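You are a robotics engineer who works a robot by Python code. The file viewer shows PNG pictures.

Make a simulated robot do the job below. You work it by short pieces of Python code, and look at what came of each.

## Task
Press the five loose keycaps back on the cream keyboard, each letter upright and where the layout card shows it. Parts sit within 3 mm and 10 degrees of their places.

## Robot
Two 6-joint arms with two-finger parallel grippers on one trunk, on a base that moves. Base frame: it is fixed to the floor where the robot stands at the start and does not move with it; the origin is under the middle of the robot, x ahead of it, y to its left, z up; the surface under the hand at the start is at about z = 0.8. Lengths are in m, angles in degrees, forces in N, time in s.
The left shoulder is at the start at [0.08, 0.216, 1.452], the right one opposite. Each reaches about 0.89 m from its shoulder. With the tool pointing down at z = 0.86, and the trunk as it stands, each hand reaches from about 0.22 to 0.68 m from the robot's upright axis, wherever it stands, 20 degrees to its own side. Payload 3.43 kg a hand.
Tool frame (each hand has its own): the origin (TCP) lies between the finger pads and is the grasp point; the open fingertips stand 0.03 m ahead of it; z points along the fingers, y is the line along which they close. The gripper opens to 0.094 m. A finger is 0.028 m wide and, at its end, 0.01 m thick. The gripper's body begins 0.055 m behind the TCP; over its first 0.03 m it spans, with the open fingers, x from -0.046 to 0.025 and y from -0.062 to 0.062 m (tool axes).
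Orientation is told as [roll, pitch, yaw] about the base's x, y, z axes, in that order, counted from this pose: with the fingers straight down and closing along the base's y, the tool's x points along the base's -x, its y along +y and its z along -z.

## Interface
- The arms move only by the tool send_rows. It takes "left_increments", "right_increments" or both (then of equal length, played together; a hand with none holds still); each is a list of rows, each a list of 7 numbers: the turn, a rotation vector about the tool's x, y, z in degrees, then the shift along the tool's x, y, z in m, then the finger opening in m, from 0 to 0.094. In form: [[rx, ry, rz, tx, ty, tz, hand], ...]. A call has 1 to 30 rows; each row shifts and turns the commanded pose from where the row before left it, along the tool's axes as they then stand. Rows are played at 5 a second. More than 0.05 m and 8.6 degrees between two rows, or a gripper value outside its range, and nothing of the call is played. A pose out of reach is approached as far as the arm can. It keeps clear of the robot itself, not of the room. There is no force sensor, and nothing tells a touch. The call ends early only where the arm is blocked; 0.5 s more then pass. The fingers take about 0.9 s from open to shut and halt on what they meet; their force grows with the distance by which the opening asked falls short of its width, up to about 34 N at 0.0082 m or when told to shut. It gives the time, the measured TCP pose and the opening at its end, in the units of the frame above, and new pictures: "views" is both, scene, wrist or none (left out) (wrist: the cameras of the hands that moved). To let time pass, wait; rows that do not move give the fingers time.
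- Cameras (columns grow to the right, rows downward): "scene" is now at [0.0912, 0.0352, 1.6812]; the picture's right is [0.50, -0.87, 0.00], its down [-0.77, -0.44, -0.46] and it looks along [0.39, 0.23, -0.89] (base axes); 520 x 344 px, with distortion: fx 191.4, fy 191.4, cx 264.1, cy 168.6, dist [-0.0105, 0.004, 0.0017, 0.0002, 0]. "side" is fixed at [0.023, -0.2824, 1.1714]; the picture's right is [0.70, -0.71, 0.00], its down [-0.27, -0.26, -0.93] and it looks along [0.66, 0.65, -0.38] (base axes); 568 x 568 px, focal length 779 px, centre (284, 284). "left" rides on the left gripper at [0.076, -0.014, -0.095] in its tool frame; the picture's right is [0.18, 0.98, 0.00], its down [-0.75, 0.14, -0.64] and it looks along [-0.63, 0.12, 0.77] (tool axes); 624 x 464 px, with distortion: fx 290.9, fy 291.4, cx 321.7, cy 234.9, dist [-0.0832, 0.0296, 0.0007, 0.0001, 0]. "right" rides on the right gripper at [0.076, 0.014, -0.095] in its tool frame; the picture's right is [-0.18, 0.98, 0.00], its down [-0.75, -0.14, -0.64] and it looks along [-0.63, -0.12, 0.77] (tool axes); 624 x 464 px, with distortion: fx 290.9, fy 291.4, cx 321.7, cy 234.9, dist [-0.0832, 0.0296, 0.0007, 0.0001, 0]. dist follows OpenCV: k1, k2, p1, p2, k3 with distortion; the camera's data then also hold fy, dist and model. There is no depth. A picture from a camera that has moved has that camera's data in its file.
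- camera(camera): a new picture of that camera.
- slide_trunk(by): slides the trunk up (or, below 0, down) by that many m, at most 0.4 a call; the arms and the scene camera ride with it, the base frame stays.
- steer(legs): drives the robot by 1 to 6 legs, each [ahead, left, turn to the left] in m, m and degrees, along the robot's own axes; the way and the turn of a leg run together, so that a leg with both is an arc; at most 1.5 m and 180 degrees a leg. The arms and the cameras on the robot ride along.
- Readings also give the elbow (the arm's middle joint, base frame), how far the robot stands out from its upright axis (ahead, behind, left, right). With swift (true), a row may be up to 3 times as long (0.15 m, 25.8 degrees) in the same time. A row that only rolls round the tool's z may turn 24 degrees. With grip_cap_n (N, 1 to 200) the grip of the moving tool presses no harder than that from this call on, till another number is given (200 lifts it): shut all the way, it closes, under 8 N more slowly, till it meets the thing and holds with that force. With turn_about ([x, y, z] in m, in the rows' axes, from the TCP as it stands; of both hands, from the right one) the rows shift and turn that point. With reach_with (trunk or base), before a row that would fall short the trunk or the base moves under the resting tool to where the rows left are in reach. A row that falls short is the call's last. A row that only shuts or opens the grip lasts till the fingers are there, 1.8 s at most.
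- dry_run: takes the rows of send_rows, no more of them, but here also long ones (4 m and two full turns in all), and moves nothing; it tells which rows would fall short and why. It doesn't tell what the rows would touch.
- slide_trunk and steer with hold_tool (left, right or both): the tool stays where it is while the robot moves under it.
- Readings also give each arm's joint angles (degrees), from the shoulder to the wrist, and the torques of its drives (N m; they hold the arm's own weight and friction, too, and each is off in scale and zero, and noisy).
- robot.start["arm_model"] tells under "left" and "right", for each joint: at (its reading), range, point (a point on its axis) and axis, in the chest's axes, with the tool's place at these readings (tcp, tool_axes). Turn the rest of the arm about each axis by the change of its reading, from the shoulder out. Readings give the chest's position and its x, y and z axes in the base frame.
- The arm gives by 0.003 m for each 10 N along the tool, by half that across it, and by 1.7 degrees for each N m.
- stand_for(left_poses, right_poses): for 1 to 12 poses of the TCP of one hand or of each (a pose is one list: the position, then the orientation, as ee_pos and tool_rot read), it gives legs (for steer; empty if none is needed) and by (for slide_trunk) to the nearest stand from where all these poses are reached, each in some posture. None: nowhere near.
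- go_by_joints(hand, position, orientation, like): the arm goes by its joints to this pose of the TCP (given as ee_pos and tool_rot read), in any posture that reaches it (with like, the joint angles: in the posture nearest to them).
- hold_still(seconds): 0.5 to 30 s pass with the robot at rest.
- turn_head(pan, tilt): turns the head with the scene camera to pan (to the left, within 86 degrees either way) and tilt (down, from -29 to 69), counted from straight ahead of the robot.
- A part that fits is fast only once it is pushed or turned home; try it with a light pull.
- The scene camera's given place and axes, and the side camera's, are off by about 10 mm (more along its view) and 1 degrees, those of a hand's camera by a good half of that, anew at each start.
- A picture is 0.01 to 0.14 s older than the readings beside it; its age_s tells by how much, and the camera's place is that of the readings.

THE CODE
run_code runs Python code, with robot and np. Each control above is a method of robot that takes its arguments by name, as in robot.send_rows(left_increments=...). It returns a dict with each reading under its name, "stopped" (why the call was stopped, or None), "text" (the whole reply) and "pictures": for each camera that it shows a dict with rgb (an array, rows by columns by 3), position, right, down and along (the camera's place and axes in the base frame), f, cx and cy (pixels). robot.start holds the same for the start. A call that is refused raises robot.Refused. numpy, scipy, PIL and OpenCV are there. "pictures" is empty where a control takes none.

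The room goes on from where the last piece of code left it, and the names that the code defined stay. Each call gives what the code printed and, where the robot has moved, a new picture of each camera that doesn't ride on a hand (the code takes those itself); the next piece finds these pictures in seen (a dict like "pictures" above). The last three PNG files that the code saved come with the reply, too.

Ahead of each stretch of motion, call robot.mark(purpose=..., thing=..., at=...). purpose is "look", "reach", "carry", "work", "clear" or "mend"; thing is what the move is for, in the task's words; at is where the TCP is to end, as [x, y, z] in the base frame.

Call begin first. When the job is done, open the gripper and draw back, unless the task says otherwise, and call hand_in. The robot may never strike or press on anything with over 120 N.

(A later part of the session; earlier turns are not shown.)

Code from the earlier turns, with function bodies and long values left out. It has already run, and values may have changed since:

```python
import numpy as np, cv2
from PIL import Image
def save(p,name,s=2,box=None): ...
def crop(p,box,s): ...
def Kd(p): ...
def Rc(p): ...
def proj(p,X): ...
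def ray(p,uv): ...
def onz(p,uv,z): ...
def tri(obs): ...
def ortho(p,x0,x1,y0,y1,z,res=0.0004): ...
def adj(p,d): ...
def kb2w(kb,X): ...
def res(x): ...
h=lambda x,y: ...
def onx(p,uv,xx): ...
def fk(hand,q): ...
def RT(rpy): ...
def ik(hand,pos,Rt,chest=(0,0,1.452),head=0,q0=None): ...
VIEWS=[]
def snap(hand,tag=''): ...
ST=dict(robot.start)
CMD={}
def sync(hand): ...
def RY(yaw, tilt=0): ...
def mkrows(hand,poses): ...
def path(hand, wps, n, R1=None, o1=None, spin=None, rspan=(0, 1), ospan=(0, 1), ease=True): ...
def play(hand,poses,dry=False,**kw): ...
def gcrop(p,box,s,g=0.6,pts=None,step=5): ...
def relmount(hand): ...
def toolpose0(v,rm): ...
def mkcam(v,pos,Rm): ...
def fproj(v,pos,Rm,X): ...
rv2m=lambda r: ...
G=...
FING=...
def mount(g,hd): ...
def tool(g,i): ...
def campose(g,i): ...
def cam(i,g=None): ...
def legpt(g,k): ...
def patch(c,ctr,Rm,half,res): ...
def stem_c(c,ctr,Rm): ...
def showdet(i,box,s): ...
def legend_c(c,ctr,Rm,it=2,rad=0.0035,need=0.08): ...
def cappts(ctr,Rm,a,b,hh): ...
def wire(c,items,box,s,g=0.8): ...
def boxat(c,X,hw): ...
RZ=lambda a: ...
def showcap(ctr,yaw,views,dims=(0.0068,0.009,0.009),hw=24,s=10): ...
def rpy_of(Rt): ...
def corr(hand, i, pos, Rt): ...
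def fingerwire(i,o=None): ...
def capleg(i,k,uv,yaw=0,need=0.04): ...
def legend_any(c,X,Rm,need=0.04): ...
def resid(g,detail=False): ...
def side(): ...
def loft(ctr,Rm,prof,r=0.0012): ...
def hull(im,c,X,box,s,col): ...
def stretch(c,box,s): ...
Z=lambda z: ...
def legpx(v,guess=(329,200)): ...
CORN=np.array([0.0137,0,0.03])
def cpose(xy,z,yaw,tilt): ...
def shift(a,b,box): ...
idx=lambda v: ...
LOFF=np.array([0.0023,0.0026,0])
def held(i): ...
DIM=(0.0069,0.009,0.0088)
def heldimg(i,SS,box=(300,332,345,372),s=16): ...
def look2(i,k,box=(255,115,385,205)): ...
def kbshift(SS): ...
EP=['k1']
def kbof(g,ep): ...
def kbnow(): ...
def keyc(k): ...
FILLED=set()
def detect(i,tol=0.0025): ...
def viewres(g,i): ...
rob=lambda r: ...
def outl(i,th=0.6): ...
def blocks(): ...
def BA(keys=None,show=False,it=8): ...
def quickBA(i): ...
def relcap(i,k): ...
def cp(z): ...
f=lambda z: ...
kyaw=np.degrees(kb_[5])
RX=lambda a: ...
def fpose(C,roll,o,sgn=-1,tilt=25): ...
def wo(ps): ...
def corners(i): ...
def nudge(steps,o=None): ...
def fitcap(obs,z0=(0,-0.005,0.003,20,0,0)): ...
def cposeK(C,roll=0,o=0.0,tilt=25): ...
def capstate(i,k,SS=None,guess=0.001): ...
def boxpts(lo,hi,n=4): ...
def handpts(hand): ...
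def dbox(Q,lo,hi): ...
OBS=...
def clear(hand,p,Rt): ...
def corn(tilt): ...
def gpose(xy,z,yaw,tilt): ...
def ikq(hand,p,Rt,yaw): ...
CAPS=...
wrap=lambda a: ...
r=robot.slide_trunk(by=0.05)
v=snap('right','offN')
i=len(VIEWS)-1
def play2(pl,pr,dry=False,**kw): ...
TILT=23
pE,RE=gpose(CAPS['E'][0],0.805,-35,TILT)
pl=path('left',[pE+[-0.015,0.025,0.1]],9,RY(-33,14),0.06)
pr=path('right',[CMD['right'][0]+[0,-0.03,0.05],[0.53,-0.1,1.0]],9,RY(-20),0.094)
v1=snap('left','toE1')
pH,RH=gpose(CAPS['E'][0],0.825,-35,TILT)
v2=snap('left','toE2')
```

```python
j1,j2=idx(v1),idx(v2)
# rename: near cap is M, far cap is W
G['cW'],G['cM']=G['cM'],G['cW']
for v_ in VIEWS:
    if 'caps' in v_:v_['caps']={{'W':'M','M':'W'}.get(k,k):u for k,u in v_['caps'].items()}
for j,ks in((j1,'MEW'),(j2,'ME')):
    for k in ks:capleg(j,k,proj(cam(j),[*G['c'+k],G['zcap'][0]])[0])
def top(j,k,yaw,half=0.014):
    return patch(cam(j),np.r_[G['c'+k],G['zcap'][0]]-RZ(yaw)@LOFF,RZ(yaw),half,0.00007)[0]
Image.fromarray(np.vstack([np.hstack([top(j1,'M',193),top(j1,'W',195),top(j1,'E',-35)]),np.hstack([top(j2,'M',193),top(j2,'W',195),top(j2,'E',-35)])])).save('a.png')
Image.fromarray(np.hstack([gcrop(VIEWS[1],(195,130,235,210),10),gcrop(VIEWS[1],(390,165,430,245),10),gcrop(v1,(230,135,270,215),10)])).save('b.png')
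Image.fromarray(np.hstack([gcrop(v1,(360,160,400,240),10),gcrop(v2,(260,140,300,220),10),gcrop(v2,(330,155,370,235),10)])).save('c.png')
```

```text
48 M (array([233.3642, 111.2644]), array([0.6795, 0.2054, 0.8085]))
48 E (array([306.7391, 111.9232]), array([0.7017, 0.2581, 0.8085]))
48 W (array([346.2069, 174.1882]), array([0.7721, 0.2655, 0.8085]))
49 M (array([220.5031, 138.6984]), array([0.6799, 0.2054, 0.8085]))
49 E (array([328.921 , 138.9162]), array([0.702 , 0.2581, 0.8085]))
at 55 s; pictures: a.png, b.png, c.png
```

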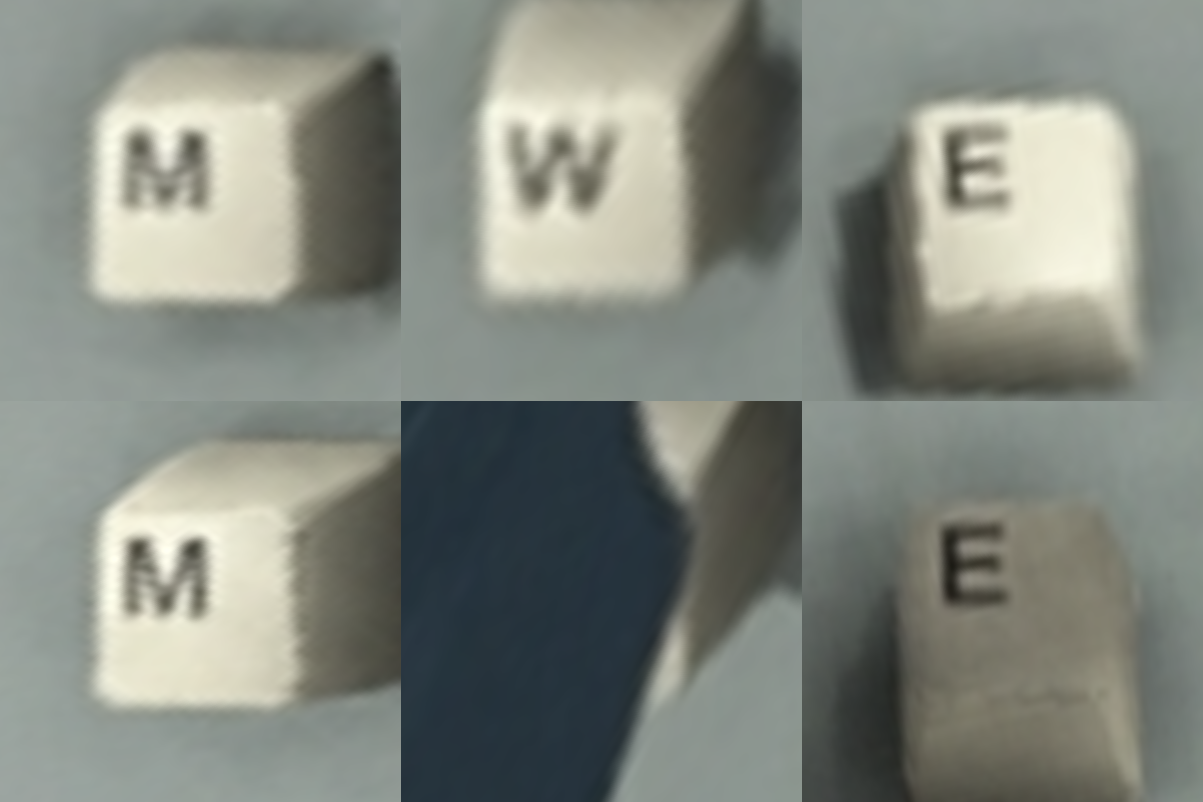

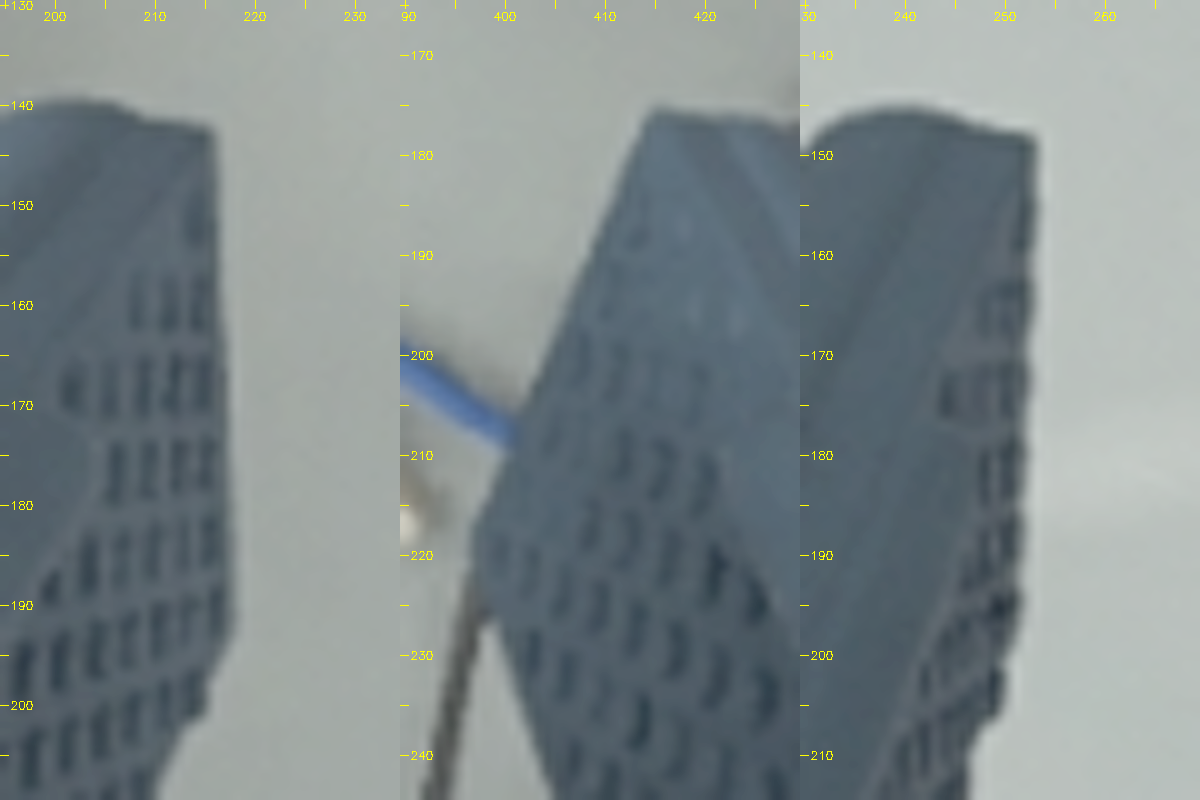

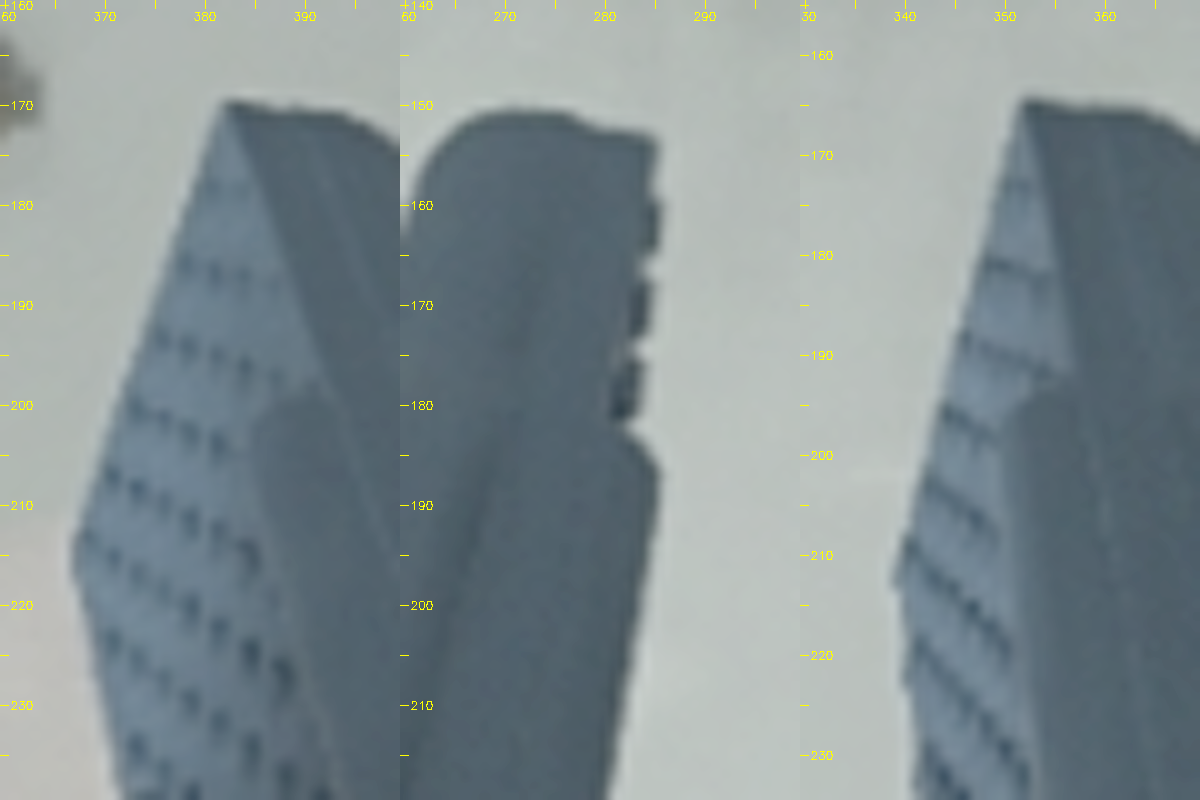

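```python
FING['left']=[(0.094,1,-1,216.0,142.3),(0.094,-1,-1,218.2,193.0),(0.094,1,1,414.8,175.0),(0.094,-1,1,396.3,218.5),(0.06,1,-1,253.1,148.0),(0.06,1,1,381.7,169.3),(0.06,-1,1,366.5,214),(0.0301,1,-1,285.2,153.0),(0.0301,1,1,351.7,164.2),(0.0301,-1,1,339,210)]
BA(show=True)
LO={'E':np.array([0.00225,0.0034,0]),'M':np.array([0.00235,0.00225,0]),'W':np.array([0.0021,0.0015,0]),'Z':np.array([0.0022,0.003,0])}
YAW={'E':-34.5,'M':193,'W':195,'Z':-127}
def capc(k):return np.r_[G['c'+k],G['zcap'][0]]-RZ(YAW[k])@LO[k]
def cornrel(j,k):
    p,Rt=tool(G,j);e=RZ(YAW[k]).T@(p+Rt@CORN-capc(k));print('corner rel cap top (cap axes) mm',np.round(e*1000,2),'tool rpy',np.round(rpy_of(Rt),1));return e
cornrel(j2,'E')
GD=0.0038
pE,RE=gpose(capc('E')[:2],G['zcap'][0]-GD,YAW['E'],TILT)
pc,Rc_=corr('left',j2,pE,RE)
robot.mark(purpose='reach',thing='E keycap',at=pE.tolist())
play('left',path('left',[pc+[0,0,0.01],pc],4,Rc_,0.024,ospan=(0,0.25)))
va=snap('left','atE');j=idx(va);detect(j)
for k in 'EM':capleg(j,k,proj(cam(j),[*G['c'+k],G['zcap'][0]])[0])
quickBA(j);cornrel(j,'E')
def lookcap(j,k):
    u=proj(cam(0),capc(k))[0].astype(int);it=[(cappts(capc(k),RZ(YAW[k]),*DIM),(255,0,0))]+fingerwire(j)
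    Image.fromarray(wire(cam(j),it,(260,115,380,205),10,0.6)).save('a.png')
    Image.fromarray(wire(side(),it,(u[0]-35,u[1]-35,u[0]+35,u[1]+20),14,0.6)).save('b.png')
lookcap(j,'E')
```

```text
cost 494.3150891298261
kb [568.12 282.07 828.89  -0.45  -2.6  -61.79] +- [0.41 0.28 0.35 0.96 1.68 1.24]
pitch [19.07] +- [0.02]
off [2.12 2.93] +- [0.15 0.12]
zs [-5.57] +- [0.09]
side [-1.08  7.77  1.34  0.29 -5.53  7.49] +- [1.73 2.32 1.91 2.87 2.19 3.02]
fing [13.43  0.69 29.99] +- [0.06 0.09 0.1 ]
zcap [808.29] +- [0.4]
mleft [ 72.    -9.71 -96.97   2.96  -1.64   8.01] +- [0.36 0.25 0.42 2.33 1.55 1.02]
mright [ 76.97  12.98 -99.05   1.33   2.51   0.26] +- [0.28 0.19 0.37 1.64 1.07 0.74]
cN [381.74   1.16] +- [0.29 0.23]
cW [772.45 265.51] +- [0.57 0.4 ]
cE [702.11 258.15] +- [0.44 0.32]
cM [679.92 205.32] +- [0.42 0.36]
cN2 [381.31   0.58] +- [0.44 0.33]
cN7 [383.3    5.06] +- [0.43 0.31]
k1 [ 0.11  0.28 -1.91] +- [0.31 0.26 0.89]
corner rel cap top (cap axes) mm [-0.84 -0.98 16.61] tool rpy [ -0.1 -23.  -35.1]
left t 56.7 stopped None pos [0.6994, 0.2568, 0.8382] rot [-0.1, -23.0, -34.6] open 0.0241 | cmd [0.6999 0.2568 0.8376] 
   q [22.8, 13.5, 0.0, 70.0, 12.9, -64.1, -34.4] tq [0.76, 11.83, 0.03, 7.36, 0.02, 0.17, 0.08]
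50 E (array([323.834 , 167.6183]), array([0.7023, 0.2581, 0.8083]))
50 M (array([206.831 , 165.6055]), array([0.68  , 0.2051, 0.8083]))
corner rel cap top (cap axes) mm [ 0.21  0.54 -3.42] tool rpy [ -0.1 -23.  -34.6]
at 57 s; pictures: scene, side, a.png, b.png
```

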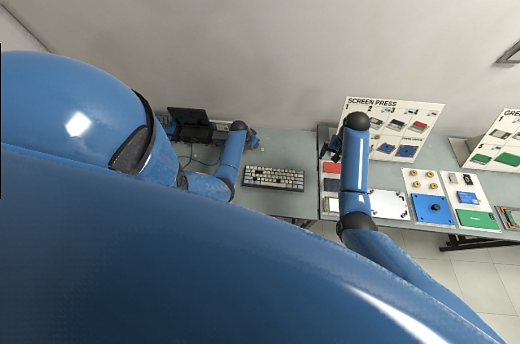

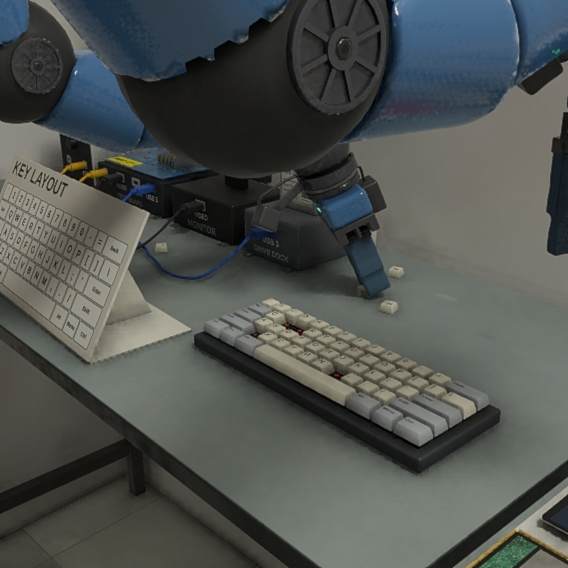

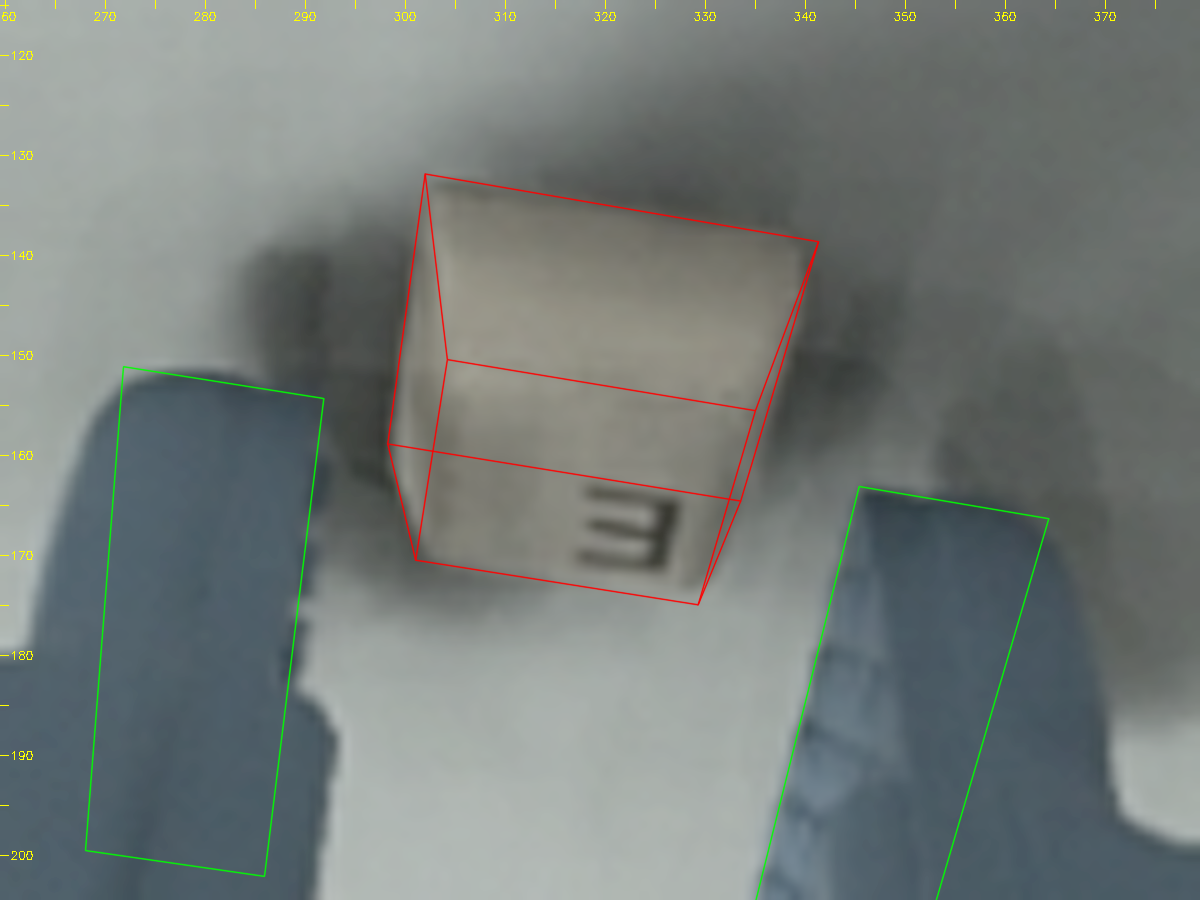

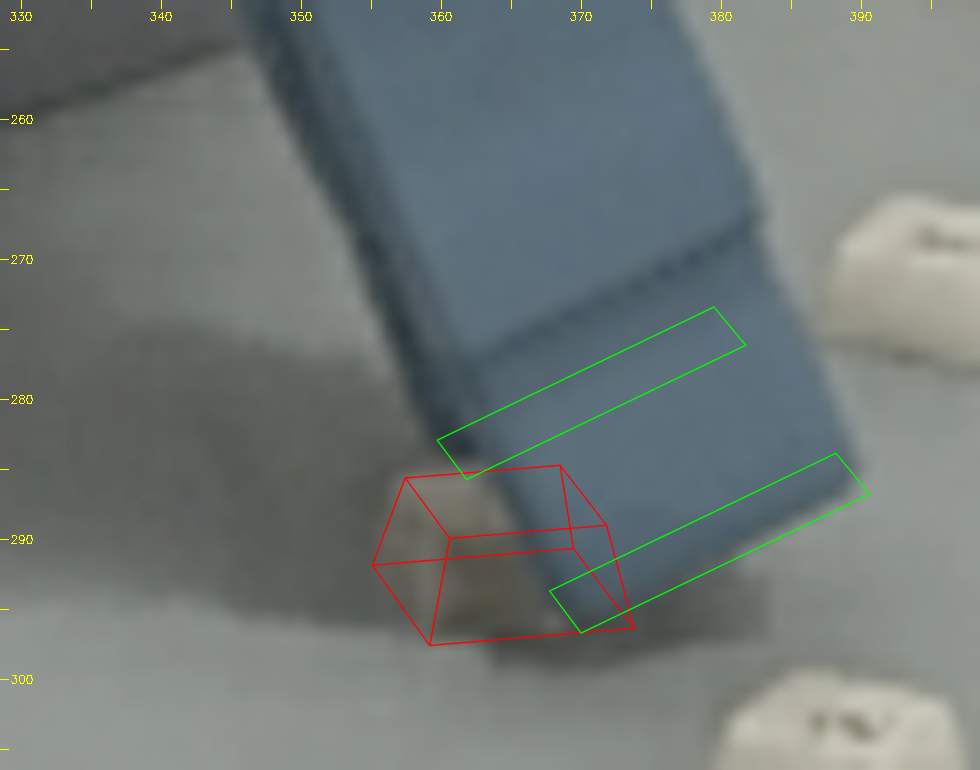

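```python
pc,Rcm,_=CMD['left'];pc=pc+Rcm@[0,-0.0004,0]
play('left',[(pc-[0,0,d],Rcm,0.0142) for d in (0.0005,0.0006,0.0007)])
vb=snap('left','gripE');jb=idx(vb);detect(jb);capleg(jb,'M',proj(cam(jb),[*G['cM'],G['zcap'][0]])[0]);quickBA(jb);cornrel(jb,'E')
robot.mark(purpose='carry',thing='E keycap',at=gpose(keyc('E')[:2],0.830,kyaw,TILT)[0].tolist())
play('left',[(pc+[0,0,0.005],Rcm,0.0142)])
vc=snap('left','liftE');print(shift(vb,vc,(314,160,332,175)))
Image.fromarray(np.hstack([gcrop(a,(285,120,350,195),7,0.5) for a in (va,vb,vc)])).save('a.png')
```

```text
left t 57.7 stopped None pos [0.6995, 0.2567, 0.8378] rot [-0.1, -23.1, -34.1] open 0.0157 | cmd [0.6997 0.2564 0.8369] 
   q [22.7, 13.5, 0.0, 69.9, 12.7, -63.9, -33.7] tq [0.81, 12.34, -0.04, 6.64, 0.05, 0.31, 0.02]
51 M (array([206.324 , 165.3743]), array([0.6804, 0.2058, 0.8083]))
corner rel cap top (cap axes) mm [ 0.55  0.41 -3.99] tool rpy [ -0.1 -23.  -34.1]
left t 58.2 stopped None pos [0.6997, 0.2569, 0.8421] rot [0.0, -22.9, -34.1] open 0.0157 | cmd [0.6997 0.2564 0.8426] 
   q [22.7, 13.3, 0.0, 71.1, 12.6, -64.9, -33.5] tq [0.73, 11.96, -0.07, 6.86, 0.01, 0.24, 0.07]
(array([-0.014 , -0.2254]), 0.7661532057283948)
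at 58 s; pictures: scene, side, a.png
```

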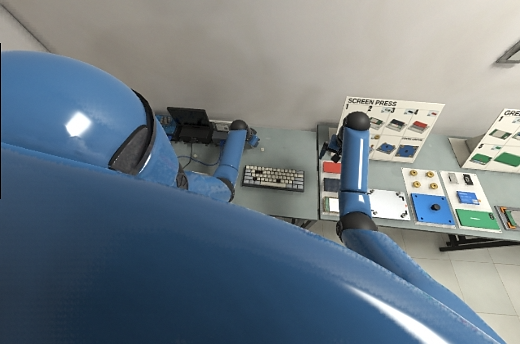

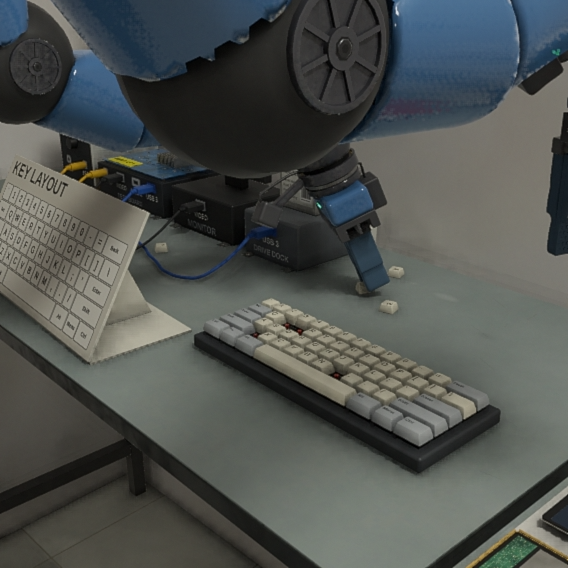

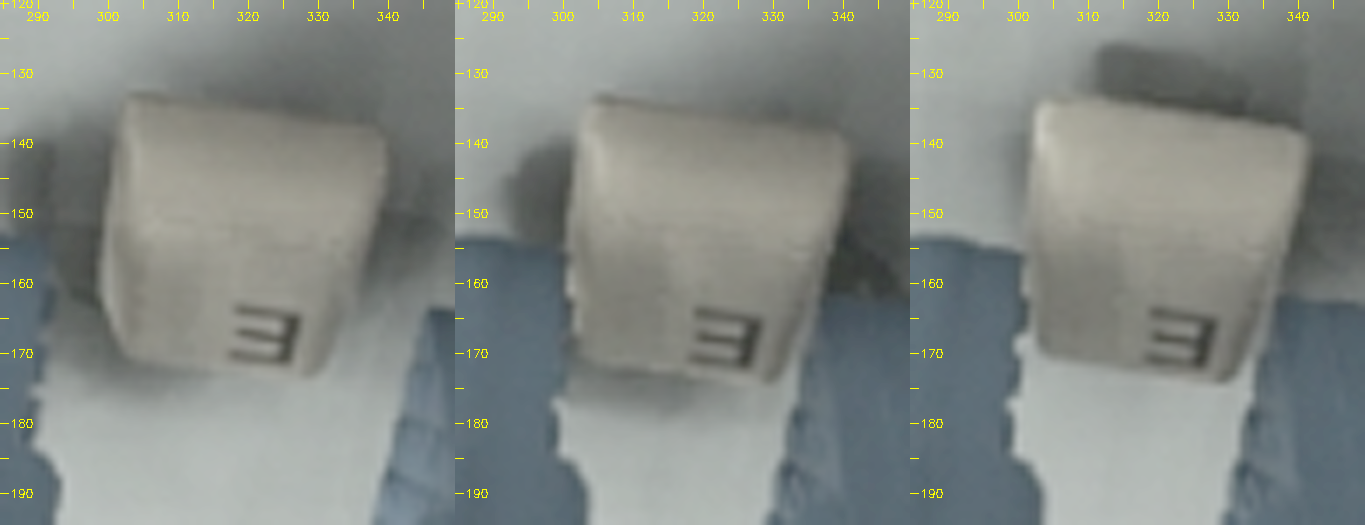

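```python
def inhand(jb,k,depth,guess):
    p,Rt=tool(G,jb);c=cam(jb);zt=(p+Rt@CORN)[2]+depth
    u=legend_any(c,onz(c,guess,zt)[0],np.eye(3))[0]
    cc=onz(c,u,zt)[0]-RZ(YAW[k])@LO[k];T=Rt.T@(cc-p);print('legend px',u,'cap in tool',T*1000,'corner rel cap',RZ(YAW[k]).T@(p+Rt@CORN-cc)*1000)
    T[1]*=0.3
    return T,Rt.T@RZ(YAW[k]),u
capT,capR,ub=inhand(jb,'E',0.00375,(325,168))
def placepose(k,zc):
    kb=kbnow();Rg=rv2m(kb[3:])@capR.T
    p=keyc(k)-Rg@capT;p[2]+=zc-((p+Rg@CORN)[2]-keyc(k)[2]);return p,Rg
tp,Rg=placepose('E',0.010)
pc0=CMD['left'][0]
ps=path('left',[pc0+[-0.005,0,0.06],tp+[0.02,0.005,0.03],tp+[0,0,0.003]],9,Rg,0.0142,rspan=(0.1,0.85));ps.append((tp+[0,0,0.0005],Rg,0.0142))
play('left',ps)
v=snap('left','hoverE');i=len(VIEWS)-1;print(detect(i));BA();e,cz=relcap(i,'E');print(shift(vc,v,(316,162,330,173)),outl(i))
def lookheld(i,k):
    SS=side();u=proj(cam(0),keyc(k))[0].astype(int)
    Image.fromarray(wire(cam(i),held(i),(250,90,400,200),8,0.7)).save('a.png')
    b=(u[0]-35,u[1]-35,u[0]+35,u[1]+20);p,Rt=tool(G,i)
    Image.fromarray(hull(gcrop(SS,b,16,0.6),SS,loft(p+Rt@capT,Rt@capR,[(0,0.0069),(-0.004,0.0083),(-0.0066,0.00885),(-0.0086,0.009)],0.001),b,16,(255,0,0))).save('b.png')
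lookheld(i,'E')
```

```text
legend px [324.5045 168.159 ] cap in tool [12.5101 -0.1688 26.4314] corner rel cap [ 0.2994  0.1658 -3.75  ]
left t 60.5 stopped None pos [0.5346, 0.2083, 0.8737] rot [0.0, -22.9, -3.2] open 0.0157 | cmd [0.5362 0.208  0.8723] 
   q [1.5, -12.1, 0.0, 105.4, -8.7, -72.1, 23.2] tq [1.3, 4.28, -0.03, 7.44, -0.23, 0.35, -0.01]
('12567890QRTYUIOPASDFGHJKLXCVB', 'ZM')
cap rel socket mm [-1.3  -0.49 15.37] corner z 11.62 cap rpy [0.02 0.23 0.09]
(array([-0.043 , -0.2245]), 0.9682690905056367) {'O': [-4.4, -0.9], 'P': [1.0, -0.0], 'F': [0.7, -0.1], 'G': [-0.1, -0.8], 'J': [-0.6, -0.2], 'sM': [-0.7, 0.4]}
at 61 s; pictures: scene, side, a.png, b.png
```

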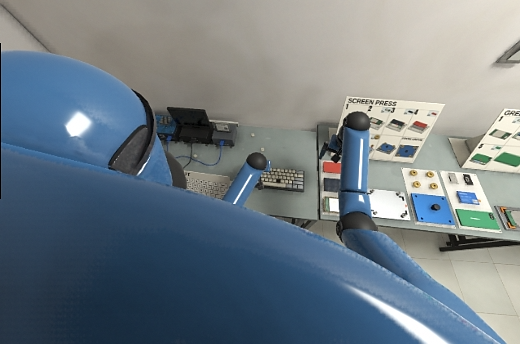

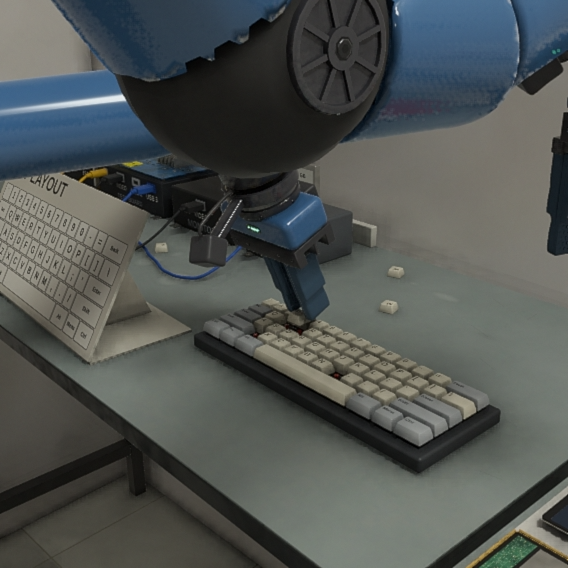

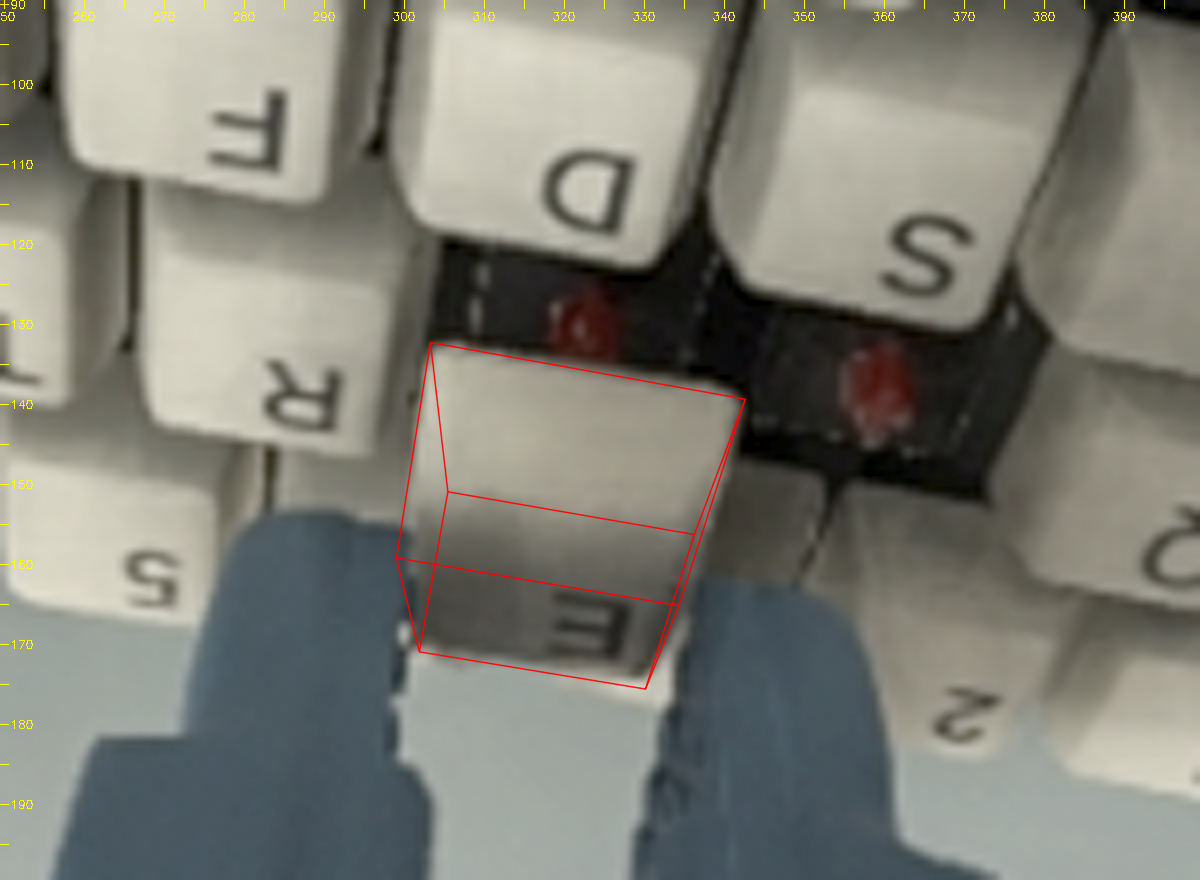

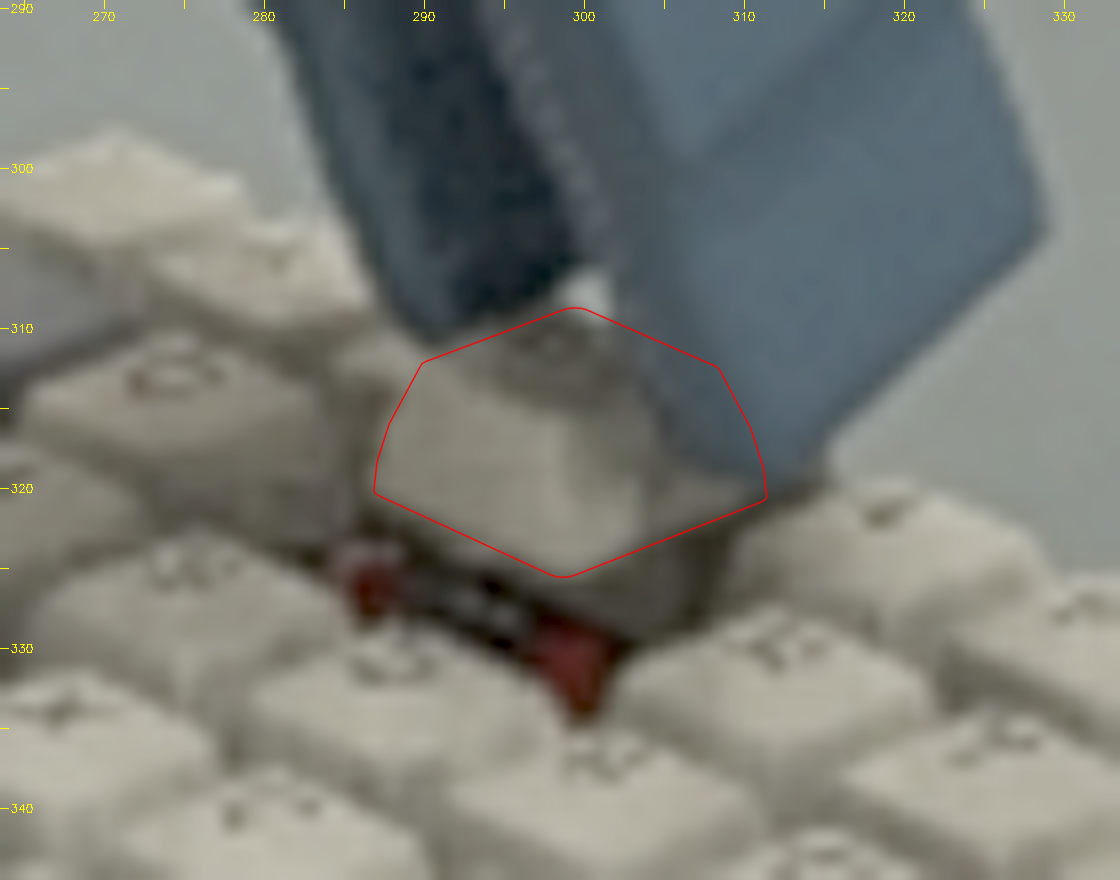

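```python
def lower(k,e,cz,zc=0.0016,hand='left'):
    pc,Rcm,o=CMD[hand];tgt=pc-np.r_[e[:2],cz-zc];dz=cz-zc
    play(hand,[(tgt+[0,0,dz*f],Rcm,o) for f in (0.6,0.25,0.06,0)])
    v=snap(hand,'low'+k);i=len(VIEWS)-1;detect(i);quickBA(i);e,cz=relcap(i,k);return i,e,cz
i,e,cz=lower('E',e,cz);lookheld(i,'E')
```

```text
left t 61.6 stopped None pos [0.5373, 0.2081, 0.8617] rot [0.0, -22.9, -3.2] open 0.0157 | cmd [0.5375 0.2085 0.8623] 
   q [1.7, -11.6, 0.0, 103.1, -8.7, -70.2, 23.2] tq [0.78, 4.93, -0.04, 7.48, -0.31, 0.38, 0.06]
cap rel socket mm [ 0.71 -0.16  4.8 ] corner z 1.05 cap rpy [-0.    0.26  0.08]
at 62 s; pictures: scene, side, a.png, b.png
```

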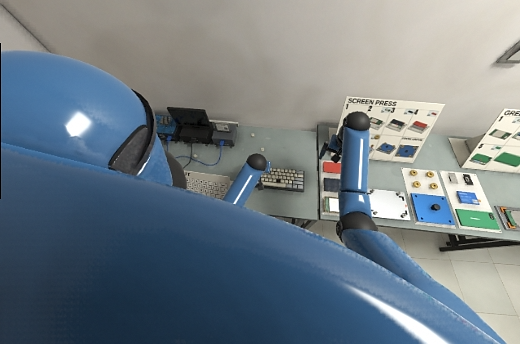

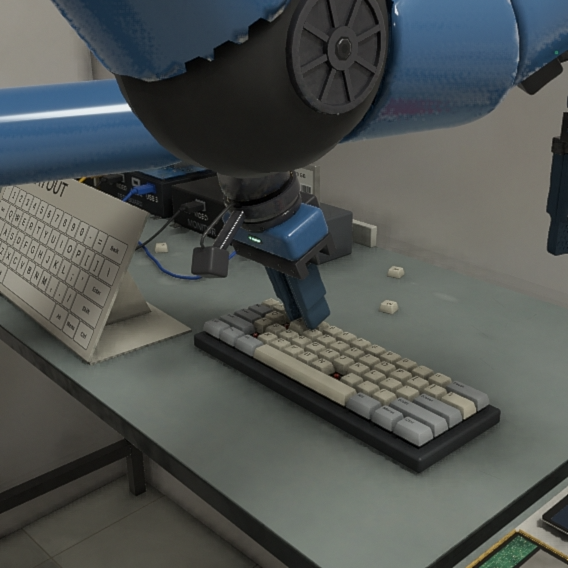

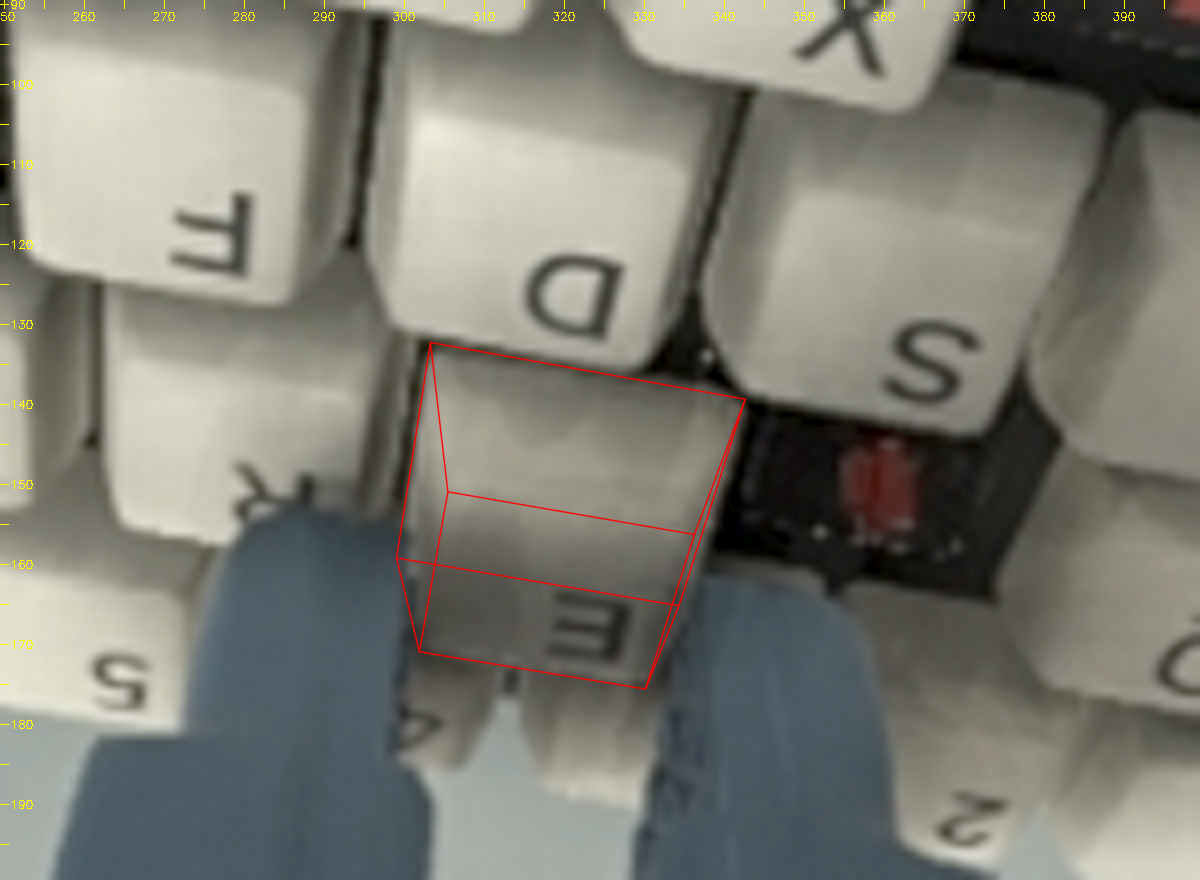

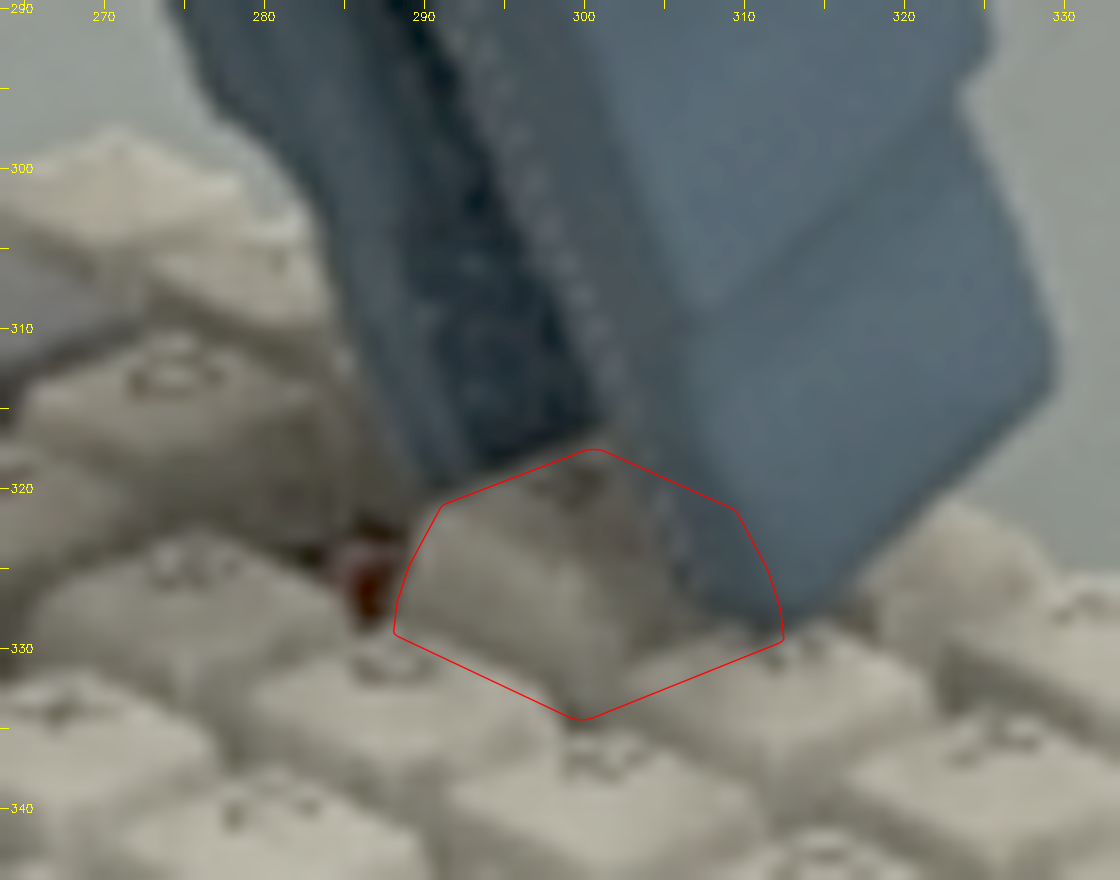

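```python
def release(k,e,cz,hand='left',o2=0.022):
    pc,Rcm,o=CMD[hand];tgt=pc-np.r_[e[:2]*0.85,min(0,cz-0.0013)]
    robot.mark(purpose='clear',thing=k+' keycap',at=tgt.tolist())
    play(hand,[(tgt,Rcm,o),(tgt+[0,0,0.00005],Rcm,o2),(tgt+[0,0,0.0001],Rcm,o2)])
    v=snap(hand,'rel'+k);i=len(VIEWS)-1;detect(i);quickBA(i);relcap(i,k);return i
def lookseat(i,k):
    SS=capstate(i,k);u=proj(cam(0),keyc(k))[0].astype(int);Rk=rv2m(kbnow()[3:]);it=[(cappts(keyc(k),Rk,0.0068,0.0088,0.0086)[:4],(255,0,0))]
    Image.fromarray(wire(cam(i),it,(250,100,400,200),8,0.6)).save('a.png')
    Image.fromarray(wire(SS,it,(u[0]-35,u[1]-30,u[0]+35,u[1]+20),16,0.6)).save('b.png')
i=release('E',e,cz);lookseat(i,'E')
```

```text
left t 62.6 stopped None pos [0.5357, 0.209, 0.8638] rot [0.0, -23.4, -3.3] open 0.0214 | cmd [0.5369 0.2086 0.8626] 
   q [1.5, -12.0, 0.0, 103.3, -9.1, -69.7, 23.6] tq [0.69, 4.41, 0.03, 7.31, -0.2, 0.35, 0.01]
cap rel socket mm [-0.    0.63  4.72] corner z 0.97 cap rpy [ 0.02 -0.26  0.11]
legend px [324.4702 159.5027] [299.4967 324.7585]
legend rel key centre [ 2.9918  3.6168 -1.0475] [array([-0.1,  0.3]), array([-0.1,  0.1])]
  if flush: [ 1.6347  3.4771 -0.0029]
  if flush: [ 1.719   2.1152 -0.0032]
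at 63 s; pictures: scene, side, a.png, b.png
```

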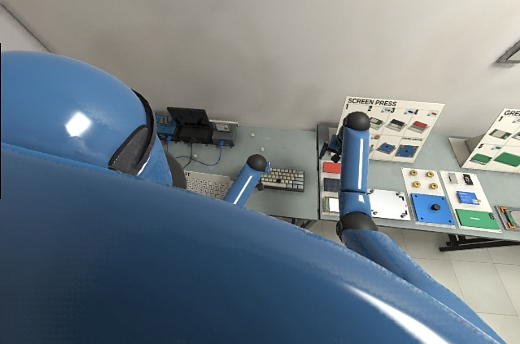

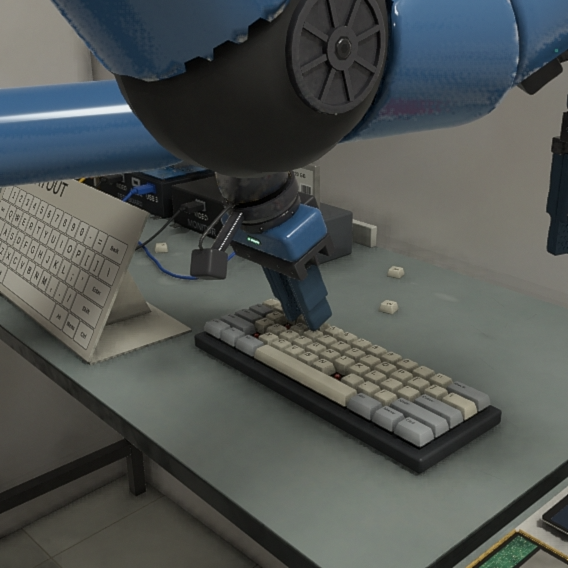

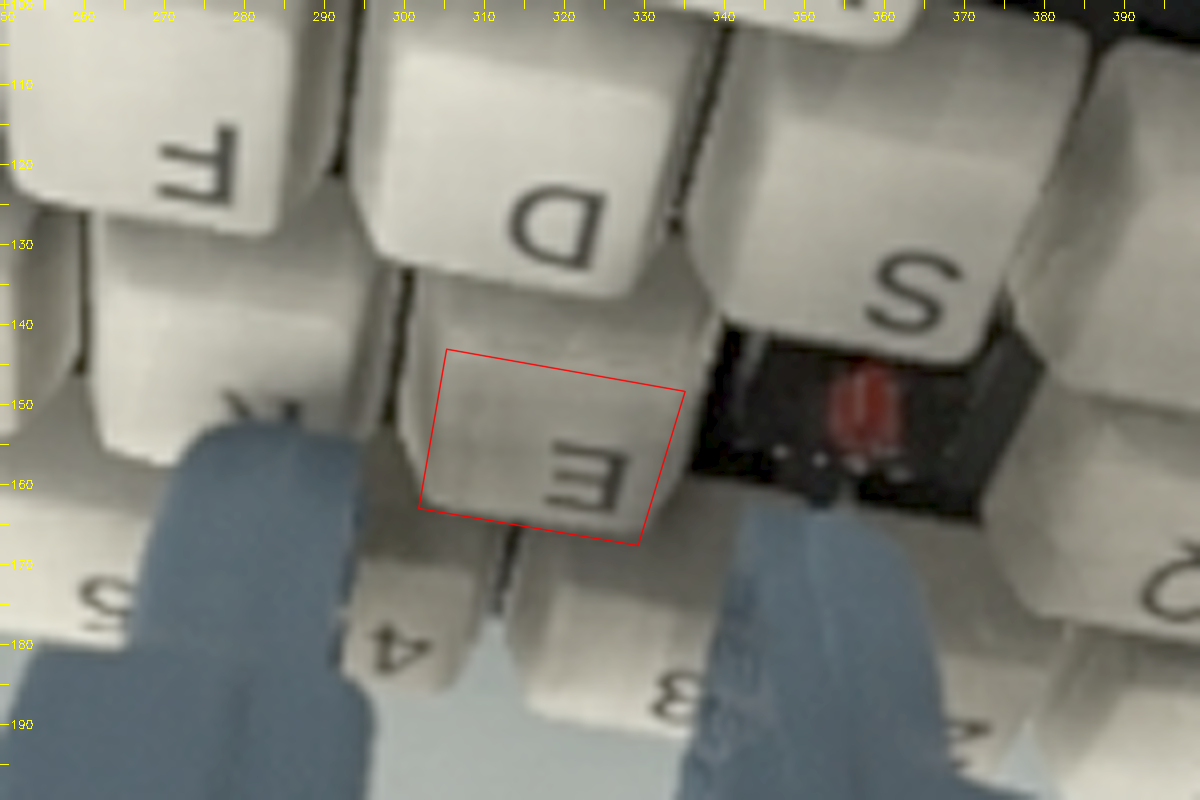

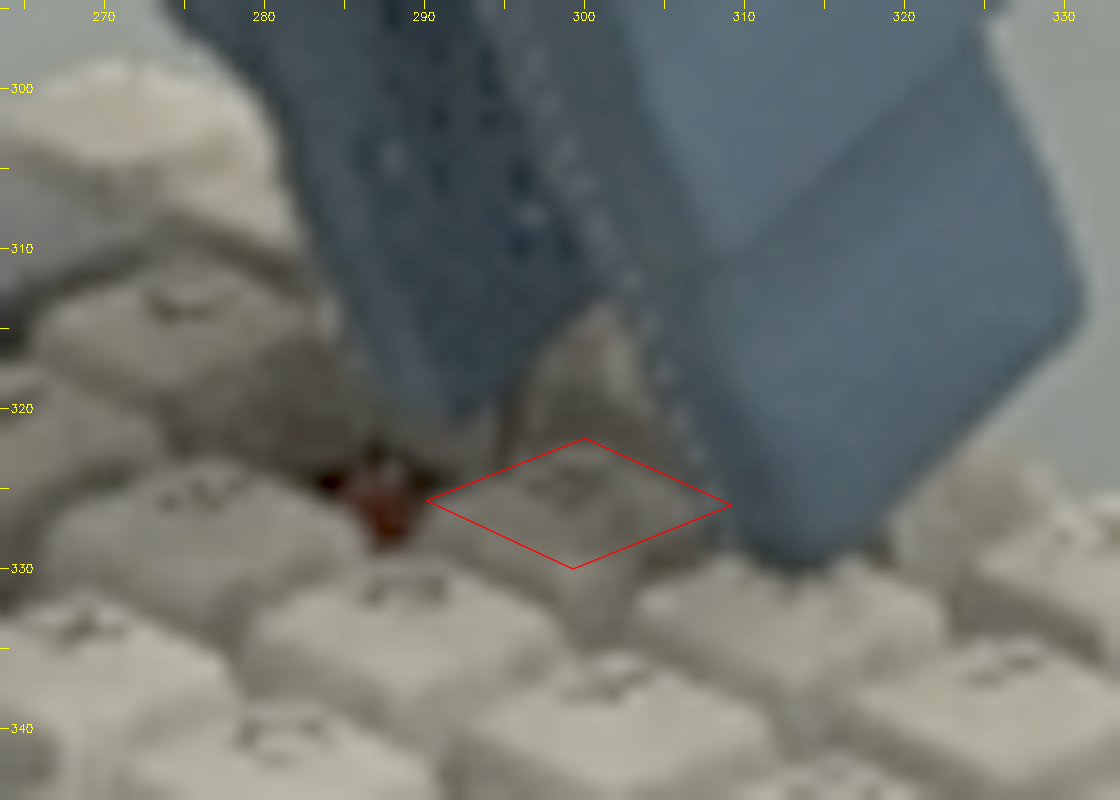

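```python
print(OBS)
SS=side()
print(kbshift(SS))
```

```text
{'wall': ((0.845, -1, 0), (1, 2, 2)), 'dock': ((0.7, 0.36, 0.8), (0.8, 0.48, 0.868)), 'hdd': ((0.735, 0.375, 0.8), (0.76, 0.455, 0.932)), 'monb': ((0.705, 0.495, 0.8), (0.81, 0.64, 0.878)), 'screen': ((0.735, 0.455, 0.8), (0.77, 0.66, 1.012)), 'plug1': ((0.655, 0.405, 0.84), (0.7, 0.425, 0.86)), 'plug2': ((0.66, 0.55, 0.84), (0.71, 0.577, 0.862)), 'foot': ((0.37, 0.325, 0.8), (0.5, 0.66, 0.803))}
[(array([0.4736, 0.2523, 0.82  ]), array([ 0.    , -0.0004,  0.    ])), (array([ 0.4844, -0.0044,  0.82  ]), array([-0.0003, -0.    ,  0.    ]))]
at 63 s; pictures: none, as the robot has not moved
```

```python
print(i,len(VIEWS),VIEWS[i]['tag'],VIEWS[i]['ep'])
EP.append('k2');G['k2']=np.array([-0.0001,-0.0005,0.]);VIEWS[i]['ep']='k2'
FILLED.add('E')
print(detect(i));BA(keys=['v%d'%i,'k2'],it=15);print(G['k2'],G['v%d'%i])
p,Rt=tool(G,i);print('corner rel E',(p+Rt@CORN-keyc('E'))*1000)
lookseat(i,'E')
```

```text
55 56 relE k1
('1467890QTYUIPASDFGHJKLXCVB', 'ZM')
[-0.0002  0.0005 -0.0042] [ 0.0001  0.0001 -0.0006 -0.0007 -0.      0.    ]
corner rel E [0.2859 0.6584 0.9964]
legend px [324.473  159.5038] [299.4759 324.7572]
legend rel key centre [ 3.1586  3.6406 -1.1486] [array([-0.1,  0.4]), array([-0.1,  0.1])]
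  if flush: [ 1.6251  3.4874 -0.0028]
  if flush: [ 1.8194  2.0208 -0.0034]
at 63 s; pictures: a.png, b.png
```

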